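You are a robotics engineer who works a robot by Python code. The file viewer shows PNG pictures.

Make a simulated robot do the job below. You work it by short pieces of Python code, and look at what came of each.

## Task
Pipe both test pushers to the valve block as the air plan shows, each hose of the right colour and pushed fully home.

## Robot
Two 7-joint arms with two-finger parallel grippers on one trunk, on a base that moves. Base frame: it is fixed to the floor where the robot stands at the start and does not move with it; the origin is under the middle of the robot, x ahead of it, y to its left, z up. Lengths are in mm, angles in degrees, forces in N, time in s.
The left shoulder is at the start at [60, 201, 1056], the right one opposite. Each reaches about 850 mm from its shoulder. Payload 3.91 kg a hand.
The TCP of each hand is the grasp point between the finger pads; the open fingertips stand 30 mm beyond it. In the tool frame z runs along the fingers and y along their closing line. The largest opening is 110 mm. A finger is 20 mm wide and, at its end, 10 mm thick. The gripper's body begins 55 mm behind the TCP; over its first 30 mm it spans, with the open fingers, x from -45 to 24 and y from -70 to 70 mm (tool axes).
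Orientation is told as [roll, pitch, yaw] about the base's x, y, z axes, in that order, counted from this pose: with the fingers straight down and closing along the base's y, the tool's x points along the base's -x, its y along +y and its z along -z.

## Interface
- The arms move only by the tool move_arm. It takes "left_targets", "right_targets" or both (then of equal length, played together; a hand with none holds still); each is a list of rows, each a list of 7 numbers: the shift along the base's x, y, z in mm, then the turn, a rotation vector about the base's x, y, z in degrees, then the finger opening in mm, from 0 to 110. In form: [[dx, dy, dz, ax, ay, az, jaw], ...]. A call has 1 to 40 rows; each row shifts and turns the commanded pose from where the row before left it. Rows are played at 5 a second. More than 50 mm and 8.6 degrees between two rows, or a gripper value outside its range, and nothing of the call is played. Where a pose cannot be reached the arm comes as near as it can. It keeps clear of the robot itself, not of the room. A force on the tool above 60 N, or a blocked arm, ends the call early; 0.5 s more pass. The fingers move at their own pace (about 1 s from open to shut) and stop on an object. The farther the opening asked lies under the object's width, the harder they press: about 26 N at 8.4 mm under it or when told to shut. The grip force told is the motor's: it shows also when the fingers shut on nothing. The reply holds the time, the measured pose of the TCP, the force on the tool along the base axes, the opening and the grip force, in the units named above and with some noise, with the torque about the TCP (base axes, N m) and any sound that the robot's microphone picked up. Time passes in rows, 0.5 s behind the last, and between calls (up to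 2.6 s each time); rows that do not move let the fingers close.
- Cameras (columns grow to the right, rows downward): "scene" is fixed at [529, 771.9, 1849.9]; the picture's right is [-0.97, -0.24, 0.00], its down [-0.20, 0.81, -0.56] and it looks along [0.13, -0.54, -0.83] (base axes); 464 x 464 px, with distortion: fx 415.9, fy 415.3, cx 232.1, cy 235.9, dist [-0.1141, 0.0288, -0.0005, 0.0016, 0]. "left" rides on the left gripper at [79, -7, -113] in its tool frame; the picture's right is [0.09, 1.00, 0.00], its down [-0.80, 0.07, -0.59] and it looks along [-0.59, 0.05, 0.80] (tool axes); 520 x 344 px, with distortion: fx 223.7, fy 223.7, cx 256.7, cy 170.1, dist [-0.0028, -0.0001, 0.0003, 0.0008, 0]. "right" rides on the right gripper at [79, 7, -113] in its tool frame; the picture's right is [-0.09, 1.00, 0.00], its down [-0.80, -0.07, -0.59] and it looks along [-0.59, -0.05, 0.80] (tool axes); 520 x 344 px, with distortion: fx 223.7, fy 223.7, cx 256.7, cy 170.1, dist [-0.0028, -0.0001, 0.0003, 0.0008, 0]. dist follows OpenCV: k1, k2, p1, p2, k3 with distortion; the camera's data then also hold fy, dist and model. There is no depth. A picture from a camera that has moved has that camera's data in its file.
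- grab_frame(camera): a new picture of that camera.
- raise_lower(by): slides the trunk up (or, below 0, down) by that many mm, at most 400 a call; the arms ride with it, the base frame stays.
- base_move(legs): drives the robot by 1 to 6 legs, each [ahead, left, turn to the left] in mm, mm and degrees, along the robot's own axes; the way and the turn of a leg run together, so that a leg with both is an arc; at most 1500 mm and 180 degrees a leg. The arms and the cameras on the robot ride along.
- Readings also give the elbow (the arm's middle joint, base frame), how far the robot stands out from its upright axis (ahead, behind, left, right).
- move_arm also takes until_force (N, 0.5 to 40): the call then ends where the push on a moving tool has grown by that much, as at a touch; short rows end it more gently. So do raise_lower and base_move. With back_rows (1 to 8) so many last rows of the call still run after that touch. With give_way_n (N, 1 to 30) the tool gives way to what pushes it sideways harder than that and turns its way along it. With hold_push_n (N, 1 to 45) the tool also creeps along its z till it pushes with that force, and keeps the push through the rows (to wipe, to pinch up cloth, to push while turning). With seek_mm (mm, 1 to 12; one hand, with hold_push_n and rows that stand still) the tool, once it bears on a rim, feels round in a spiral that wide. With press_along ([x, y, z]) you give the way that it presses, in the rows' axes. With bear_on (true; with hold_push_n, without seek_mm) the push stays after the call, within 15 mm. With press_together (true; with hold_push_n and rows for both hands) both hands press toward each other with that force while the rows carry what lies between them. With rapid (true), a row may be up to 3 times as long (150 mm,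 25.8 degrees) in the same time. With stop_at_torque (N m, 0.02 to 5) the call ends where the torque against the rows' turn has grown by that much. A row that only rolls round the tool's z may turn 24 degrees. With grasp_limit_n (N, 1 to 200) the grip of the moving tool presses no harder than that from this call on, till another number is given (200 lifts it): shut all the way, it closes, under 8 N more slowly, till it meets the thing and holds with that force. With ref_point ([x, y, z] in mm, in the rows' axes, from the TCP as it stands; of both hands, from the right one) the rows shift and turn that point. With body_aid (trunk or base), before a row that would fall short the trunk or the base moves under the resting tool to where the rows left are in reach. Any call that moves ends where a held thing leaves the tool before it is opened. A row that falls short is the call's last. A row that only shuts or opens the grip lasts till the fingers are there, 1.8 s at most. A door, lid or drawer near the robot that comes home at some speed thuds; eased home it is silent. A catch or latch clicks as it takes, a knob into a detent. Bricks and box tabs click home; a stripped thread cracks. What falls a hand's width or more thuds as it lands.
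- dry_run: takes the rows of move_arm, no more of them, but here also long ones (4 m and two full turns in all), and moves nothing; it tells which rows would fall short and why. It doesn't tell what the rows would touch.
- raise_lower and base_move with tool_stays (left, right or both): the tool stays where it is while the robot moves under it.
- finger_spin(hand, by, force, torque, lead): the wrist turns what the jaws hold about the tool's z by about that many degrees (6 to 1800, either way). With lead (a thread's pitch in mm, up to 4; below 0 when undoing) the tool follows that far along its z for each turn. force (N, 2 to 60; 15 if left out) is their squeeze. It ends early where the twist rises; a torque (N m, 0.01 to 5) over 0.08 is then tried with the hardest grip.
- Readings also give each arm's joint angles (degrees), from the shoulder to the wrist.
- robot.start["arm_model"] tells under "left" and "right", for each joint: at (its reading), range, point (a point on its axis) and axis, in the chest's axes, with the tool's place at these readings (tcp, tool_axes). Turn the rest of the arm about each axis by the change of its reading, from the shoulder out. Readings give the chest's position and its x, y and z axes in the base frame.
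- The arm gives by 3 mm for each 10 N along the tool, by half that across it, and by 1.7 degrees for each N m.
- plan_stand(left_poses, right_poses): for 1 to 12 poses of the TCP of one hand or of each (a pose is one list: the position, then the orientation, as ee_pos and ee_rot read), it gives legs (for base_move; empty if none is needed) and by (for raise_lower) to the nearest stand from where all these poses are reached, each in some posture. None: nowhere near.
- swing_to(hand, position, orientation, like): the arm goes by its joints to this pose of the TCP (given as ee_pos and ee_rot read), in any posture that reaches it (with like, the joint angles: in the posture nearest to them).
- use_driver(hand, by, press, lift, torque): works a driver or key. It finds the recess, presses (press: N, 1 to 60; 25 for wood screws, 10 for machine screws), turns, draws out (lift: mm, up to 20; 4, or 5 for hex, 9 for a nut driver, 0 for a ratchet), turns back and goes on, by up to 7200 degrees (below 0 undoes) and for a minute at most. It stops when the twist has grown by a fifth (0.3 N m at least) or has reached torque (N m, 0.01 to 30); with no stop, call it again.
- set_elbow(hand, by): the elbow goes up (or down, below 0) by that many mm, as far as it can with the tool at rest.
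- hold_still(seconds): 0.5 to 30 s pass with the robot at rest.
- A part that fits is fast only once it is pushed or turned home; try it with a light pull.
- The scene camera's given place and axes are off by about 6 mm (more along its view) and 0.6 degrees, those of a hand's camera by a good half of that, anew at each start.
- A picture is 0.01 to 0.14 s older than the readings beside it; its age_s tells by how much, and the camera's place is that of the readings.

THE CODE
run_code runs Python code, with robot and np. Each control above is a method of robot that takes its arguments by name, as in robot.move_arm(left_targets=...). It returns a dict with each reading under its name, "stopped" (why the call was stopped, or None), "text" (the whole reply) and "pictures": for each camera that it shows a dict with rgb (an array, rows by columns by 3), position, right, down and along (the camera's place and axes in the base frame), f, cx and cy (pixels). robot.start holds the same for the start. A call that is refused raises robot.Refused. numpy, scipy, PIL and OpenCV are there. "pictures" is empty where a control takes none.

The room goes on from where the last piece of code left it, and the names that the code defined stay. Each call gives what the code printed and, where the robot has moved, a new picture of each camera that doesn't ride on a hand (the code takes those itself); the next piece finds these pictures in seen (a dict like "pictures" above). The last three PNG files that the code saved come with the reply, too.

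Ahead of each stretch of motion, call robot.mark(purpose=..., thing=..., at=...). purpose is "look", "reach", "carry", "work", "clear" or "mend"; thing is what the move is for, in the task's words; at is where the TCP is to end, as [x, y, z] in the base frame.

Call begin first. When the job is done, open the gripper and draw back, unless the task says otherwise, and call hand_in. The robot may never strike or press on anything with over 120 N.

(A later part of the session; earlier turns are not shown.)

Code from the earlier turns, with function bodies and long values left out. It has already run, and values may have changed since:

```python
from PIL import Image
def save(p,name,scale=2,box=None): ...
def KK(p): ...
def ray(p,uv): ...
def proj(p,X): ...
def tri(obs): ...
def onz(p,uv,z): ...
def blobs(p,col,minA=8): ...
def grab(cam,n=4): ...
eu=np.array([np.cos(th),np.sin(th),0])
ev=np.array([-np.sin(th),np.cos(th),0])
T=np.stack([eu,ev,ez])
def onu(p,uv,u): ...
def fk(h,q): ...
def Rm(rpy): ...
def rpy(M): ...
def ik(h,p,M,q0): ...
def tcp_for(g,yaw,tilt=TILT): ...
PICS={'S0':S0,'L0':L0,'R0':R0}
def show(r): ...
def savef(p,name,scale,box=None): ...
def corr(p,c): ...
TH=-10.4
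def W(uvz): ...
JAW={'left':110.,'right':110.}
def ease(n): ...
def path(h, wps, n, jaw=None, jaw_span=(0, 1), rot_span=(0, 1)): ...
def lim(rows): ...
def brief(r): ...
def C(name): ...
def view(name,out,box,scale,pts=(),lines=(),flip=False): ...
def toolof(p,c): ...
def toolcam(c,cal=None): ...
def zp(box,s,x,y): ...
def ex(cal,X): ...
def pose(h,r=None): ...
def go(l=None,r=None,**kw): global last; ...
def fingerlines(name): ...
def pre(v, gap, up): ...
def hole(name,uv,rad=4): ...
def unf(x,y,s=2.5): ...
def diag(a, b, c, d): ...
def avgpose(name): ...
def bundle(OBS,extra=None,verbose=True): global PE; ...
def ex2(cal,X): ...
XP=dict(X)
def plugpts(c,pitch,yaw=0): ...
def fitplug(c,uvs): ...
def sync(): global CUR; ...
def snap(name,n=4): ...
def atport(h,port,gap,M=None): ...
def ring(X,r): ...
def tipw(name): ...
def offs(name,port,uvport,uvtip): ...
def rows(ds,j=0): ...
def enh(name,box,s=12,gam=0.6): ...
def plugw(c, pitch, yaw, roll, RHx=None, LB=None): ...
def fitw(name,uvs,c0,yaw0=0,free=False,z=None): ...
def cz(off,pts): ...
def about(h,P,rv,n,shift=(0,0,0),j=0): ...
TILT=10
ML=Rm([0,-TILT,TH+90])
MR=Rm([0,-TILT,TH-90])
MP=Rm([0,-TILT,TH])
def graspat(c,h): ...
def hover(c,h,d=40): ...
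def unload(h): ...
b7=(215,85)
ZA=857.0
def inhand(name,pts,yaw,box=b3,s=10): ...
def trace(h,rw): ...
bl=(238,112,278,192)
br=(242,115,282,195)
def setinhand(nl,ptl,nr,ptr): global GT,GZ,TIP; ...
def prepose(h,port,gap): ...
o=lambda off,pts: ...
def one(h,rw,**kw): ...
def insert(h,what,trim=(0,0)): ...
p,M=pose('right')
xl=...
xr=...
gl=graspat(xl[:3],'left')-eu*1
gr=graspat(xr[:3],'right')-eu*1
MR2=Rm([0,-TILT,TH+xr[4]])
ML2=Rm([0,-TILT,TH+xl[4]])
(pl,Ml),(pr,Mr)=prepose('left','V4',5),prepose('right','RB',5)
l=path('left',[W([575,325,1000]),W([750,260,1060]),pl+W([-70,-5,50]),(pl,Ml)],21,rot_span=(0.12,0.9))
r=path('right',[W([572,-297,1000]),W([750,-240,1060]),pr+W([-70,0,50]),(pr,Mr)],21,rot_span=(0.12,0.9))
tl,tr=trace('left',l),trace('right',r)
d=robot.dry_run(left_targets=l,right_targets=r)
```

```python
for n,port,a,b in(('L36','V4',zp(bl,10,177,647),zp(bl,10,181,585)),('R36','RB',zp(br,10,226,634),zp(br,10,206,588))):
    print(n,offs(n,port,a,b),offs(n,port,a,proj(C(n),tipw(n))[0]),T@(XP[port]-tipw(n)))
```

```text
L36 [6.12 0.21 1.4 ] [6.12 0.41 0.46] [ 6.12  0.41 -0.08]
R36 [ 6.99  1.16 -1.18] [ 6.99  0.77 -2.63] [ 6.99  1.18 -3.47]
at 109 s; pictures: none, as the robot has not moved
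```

```python
ok=insert('left','red hose plug into valve 4',(0.4,1.1))
if ok:ok=insert('right','red hose plug into right pusher back port',(1.2,-0.4))
snap('L37');snap('R37')
Image.fromarray(np.hstack([enh('L36',bl,10,.6),enh('L37',bl,10,.6),enh('R36',br,10,.7),enh('R37',br,10,.7)])).save('a.png')
```

```text
t 110.9 stopped: None
left uvz [878.06 151.6  935.6 ] rot [0.1, -9.4, -10.3] F(uvz) [-2.8  -0.82 -0.6 ] tq [-0.01, 0.05, -0.02] w 16.6 25.5 q [-27.  74.   0.  37. -24.  71.  33.]
right uvz [ 869.22 -120.98  936.4 ] rot [0.0, -9.7, -10.7] F(uvz) [-0.3  -0.05  0.3 ] tq [0.02, 0.01, -0.01] w 16.8 25.8 q [ 13.  48.   6.  60. -26.  60.  -0.]
["left joints allow a turn about the tool's z of: [210.0, -150.0]"]
left cam-based [877.61 151.86 936.03] [  0.05  -9.46 -10.26]
right cam-based [ 869.28 -120.6   936.13] [  0.06  -9.76 -10.78]
t 113.3 stopped: None
left uvz [885.05 150.64 936.  ] rot [0.3, -8.6, -10.3] F(uvz) [-19.43   1.72   1.  ] tq [0.09, 0.27, 0.04] w 16.6 26.2 q [-26.  77.   1.  30. -23.  76.  31.]
right uvz [ 868.36 -120.73  937.2 ] rot [-0.1, -9.8, -10.7] F(uvz) [ 0.08  0.12 -0.4 ] tq [0.03, 0.01, 0.01] w 16.8 25.8 q [ 13.  48.   6.  60. -26.  60.  -0.]
["left joints allow a turn about the tool's z of: [210.0, -150.0]", 'heard: snap']
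left cam-based [885.62 150.58 936.96] [  0.28  -8.65 -10.26]
right cam-based [ 868.43 -120.37  936.89] [  0.01  -9.84 -10.78]
t 114.5 stopped: None
left uvz [884.23 151.2  934.9 ] rot [-0.1, -10.2, -10.4] F(uvz) [ 6.01 -3.37 -0.1 ] tq [-0.07, -0.09, -0.09] w 16.6 25.5 q [-27.  74.   0.  36. -24.  71.  33.]
right uvz [ 868.63 -119.97  934.7 ] rot [-0.1, -9.8, -10.7] F(uvz) [ 0.37 -0.34 -0.9 ] tq [0.02, 0.01, 0.0] w 16.8 25.7 q [ 13.  48.   6.  61. -26.  60.  -0.]
["left joints allow a turn about the tool's z of: [210.0, -150.0]"]
left cam-based [884.64 150.87 935.96] [ -0.14 -10.23 -10.4 ]
right cam-based [ 869.31 -120.24  935.31] [ -0.07  -9.76 -10.75]
PULL [ 6.01 -3.37 -0.1 ] moved [-0.98  0.29 -1.01]
t 116.3 stopped: None
left uvz [884.13 151.19 934.9 ] rot [-0.2, -10.3, -10.4] F(uvz) [ 7.02 -2.78  0.6 ] tq [-0.11, -0.12, -0.08] w 16.6 26.2 q [-27.  74.   0.  36. -24.  71.  33.]
right uvz [ 880.99 -118.1   935.9 ] rot [0.0, -9.4, -10.7] F(uvz) [-4.38 -0.5   0.4 ] tq [0.04, 0.09, -0.01] w 16.8 26.4 q [ 13.  51.   6.  56. -26.  62.  -1.]
["right joints allow a turn about the tool's z of: [200.0, -180.0]"]
left cam-based [884.57 150.88 935.94] [ -0.2  -10.33 -10.41]
right cam-based [ 881.29 -118.26  935.41] [  0.05  -9.44 -10.74]
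t 118.7 stopped: None
left uvz [884.11 151.29 934.9 ] rot [-0.2, -10.4, -10.5] F(uvz) [ 8.56 -2.9  -1.9 ] tq [-0.1, -0.19, -0.08] w 16.6 25.4 q [-27.  74.   0.  35. -24.  71.  32.]
right uvz [ 887.93 -118.25  936.1 ] rot [0.0, -8.7, -10.6] F(uvz) [-16.43   0.34   1.7 ] tq [0.08, 0.31, 0.06] w 16.8 25.3 q [ 13.  53.   6.  52. -26.  65.  -2.]
["right joints allow a turn about the tool's z of: [190.0, -180.0]", 'heard: snap']
left cam-based [884.62 150.91 935.95] [ -0.2  -10.42 -10.46]
right cam-based [ 888.35 -119.46  935.05] [  0.05  -8.67 -10.6 ]
t 120.0 stopped: None
left uvz [884.13 151.19 934.9 ] rot [-0.1, -10.2, -10.3] F(uvz) [ 4.7 -2.9  1.1] tq [-0.08, -0.13, -0.09] w 16.6 25.8 q [-27.  74.   0.  36. -24.  71.  33.]
right uvz [ 888.34 -118.79  934.5 ] rot [0.0, -10.1, -10.6] F(uvz) [ 6.43 -0.14 -1.4 ] tq [-0.04, -0.1, 0.01] w 16.8 26.2 q [ 13.  51.   6.  55. -26.  62.  -1.]
["right joints allow a turn about the tool's z of: [200.0, -180.0]"]
left cam-based [884.81 151.49 935.72] [ -0.14 -10.18 -10.29]
right cam-based [ 888.39 -118.95  934.72] [  0.06 -10.16 -10.61]
PULL [ 6.43 -0.14 -1.4 ] moved [ 0.04  0.52 -0.33]
at 120 s; pictures: scene, a.png
```

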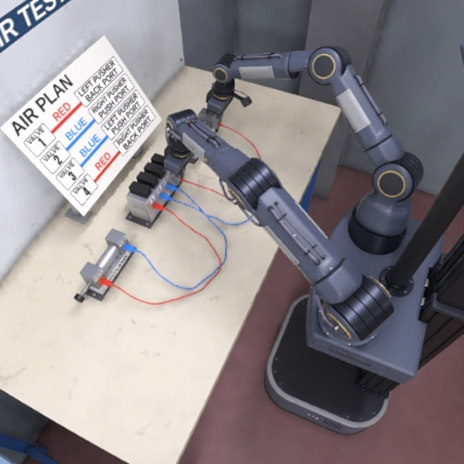

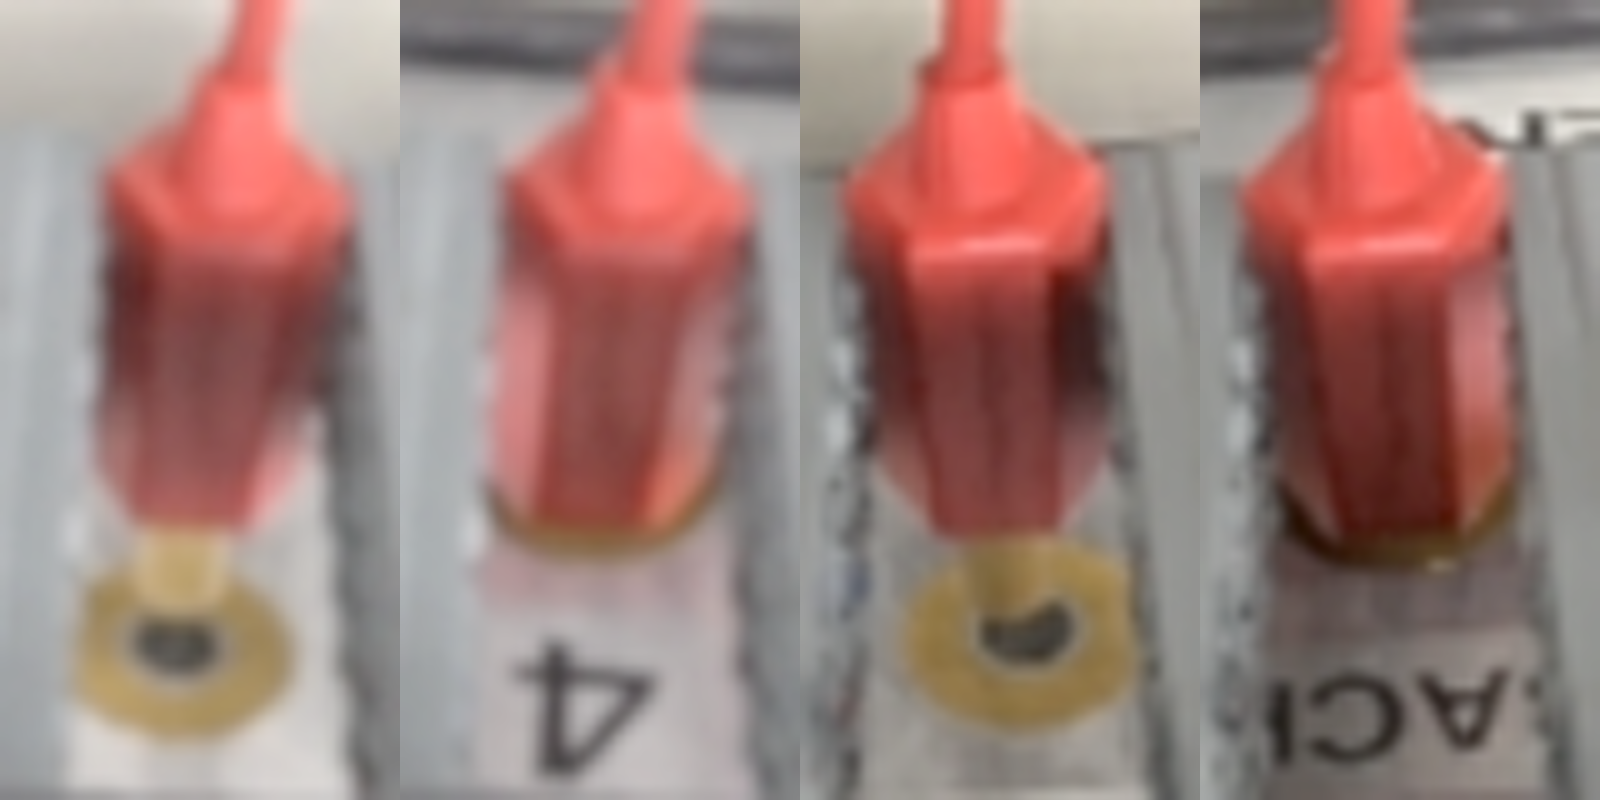

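```python
unload('left');unload('right')
JAW['left']=25;JAW['right']=28
pl=W([700,330,1090]);pr=W([700,-30,1090])
p,M=pose('left');l=[[0,0,0,0,0,0,25]]+path('left',[p-M[:,2]*140,(pl,MP)],11,90,jaw_span=(0.35,1))
p,M=pose('right');r=[[0,0,0,0,0,0,28]]+path('right',[p-M[:,2]*140,(pr,MP)],11,90,jaw_span=(0.35,1))
print(trace('left',l).round()[:6],lim(l),lim(r));d=robot.dry_run(left_targets=l,right_targets=r);print(d['text'])
if 'every row' in d['text']:
    robot.mark(purpose='clear',thing='hoses, valve block and pushers',at=pl.tolist())
    go(l,r)
    snap('L38');snap('R38');snap('S38',8)
    save(PICS['S38'],'a.png',4,(50,80,320,330))
    savef(PICS['L38'],'l.png',2.5);savef(PICS['R38'],'r.png',2.5)
```

```text
[[ 883.  153.  935.]
 [ 880.  153.  951.]
 [ 872.  157.  974.]
 [ 860.  165. 1001.]
 [ 842.  181. 1026.]
 [ 820.  202. 1047.]] (np.float64(38.3), np.float64(0.0)) (np.float64(33.1), np.float64(0.0))
every row is in reach
t 125.2 stopped: None
left uvz [ 696.01  331.39 1090.9 ] rot [-0.1, -9.8, -10.6] F(uvz) [-0.23  0.16  0.4 ] tq [-0.02, 0.0, 0.02] w 90.0 0.1 q [-25.  20.  -1.  93. -24.  67.  31.]
right uvz [ 699.62  -30.61 1091.2 ] rot [-0.3, -9.4, -10.5] F(uvz) [ 0.44  0.39 -0.6 ] tq [-0.01, 0.01, 0.01] w 90.3 0.0 q [  1.  13.   8.  94. -25.  68.  14.]
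["left joints allow a turn about the tool's z of: [220.0, -150.0]", "right joints allow a turn about the tool's z of: [160.0, -190.0]"]
left cam-based [ 696.64  330.49 1091.47] [ -0.05  -9.8  -10.65]
right cam-based [ 699.53  -30.8  1090.54] [ -0.23  -9.45 -10.53]
at 125 s; pictures: scene, a.png, l.png, r.png
```

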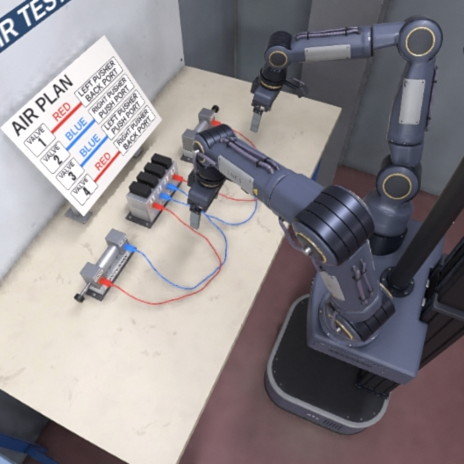

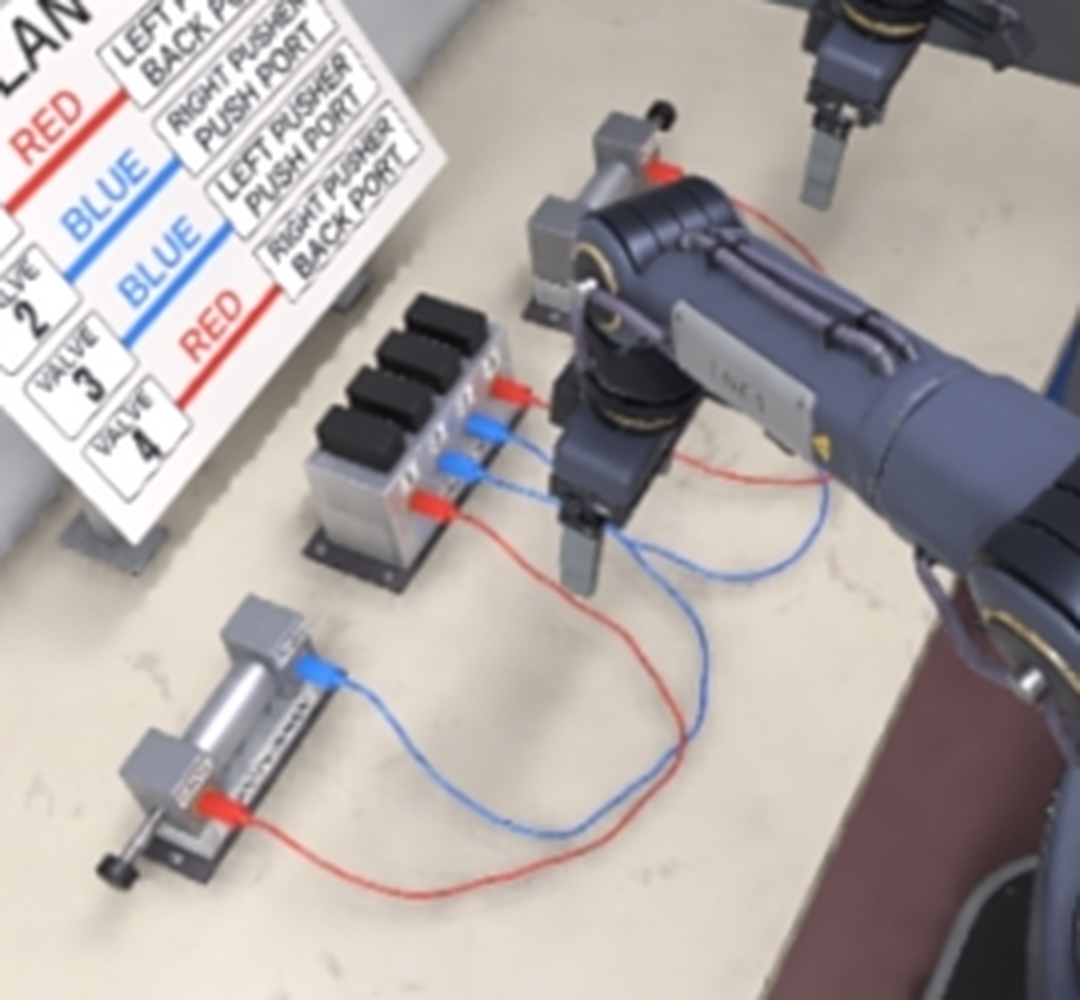

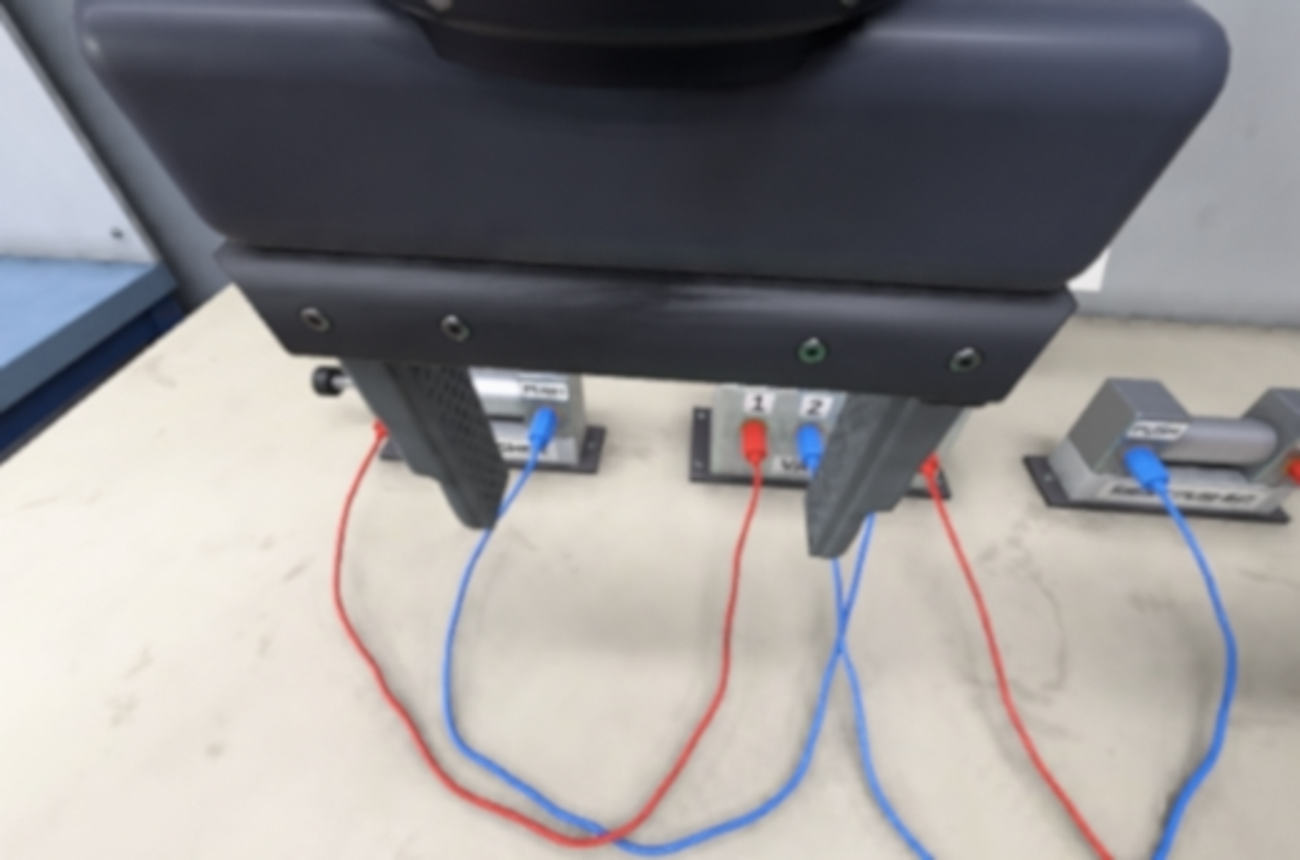

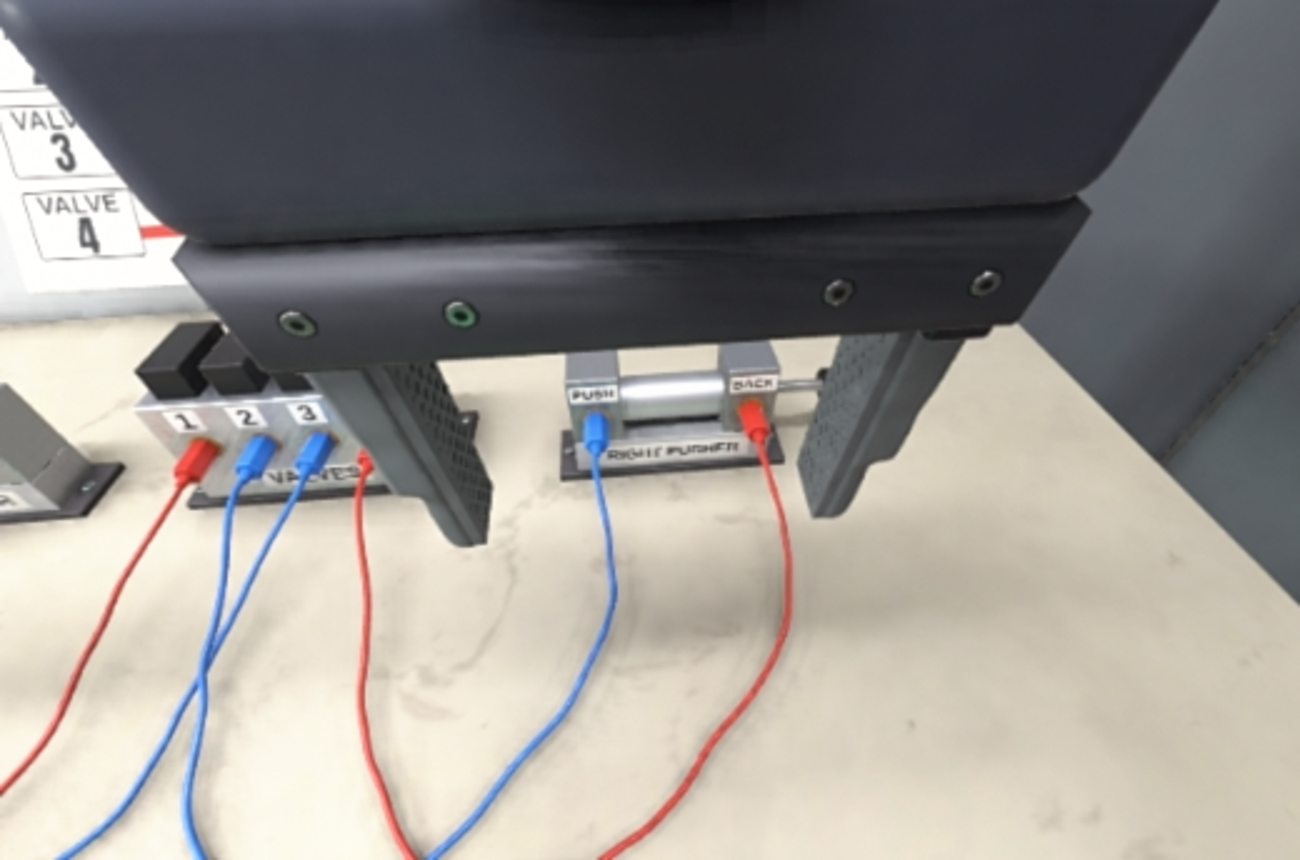

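Request:
hand_in()

```text
Handed in.
```

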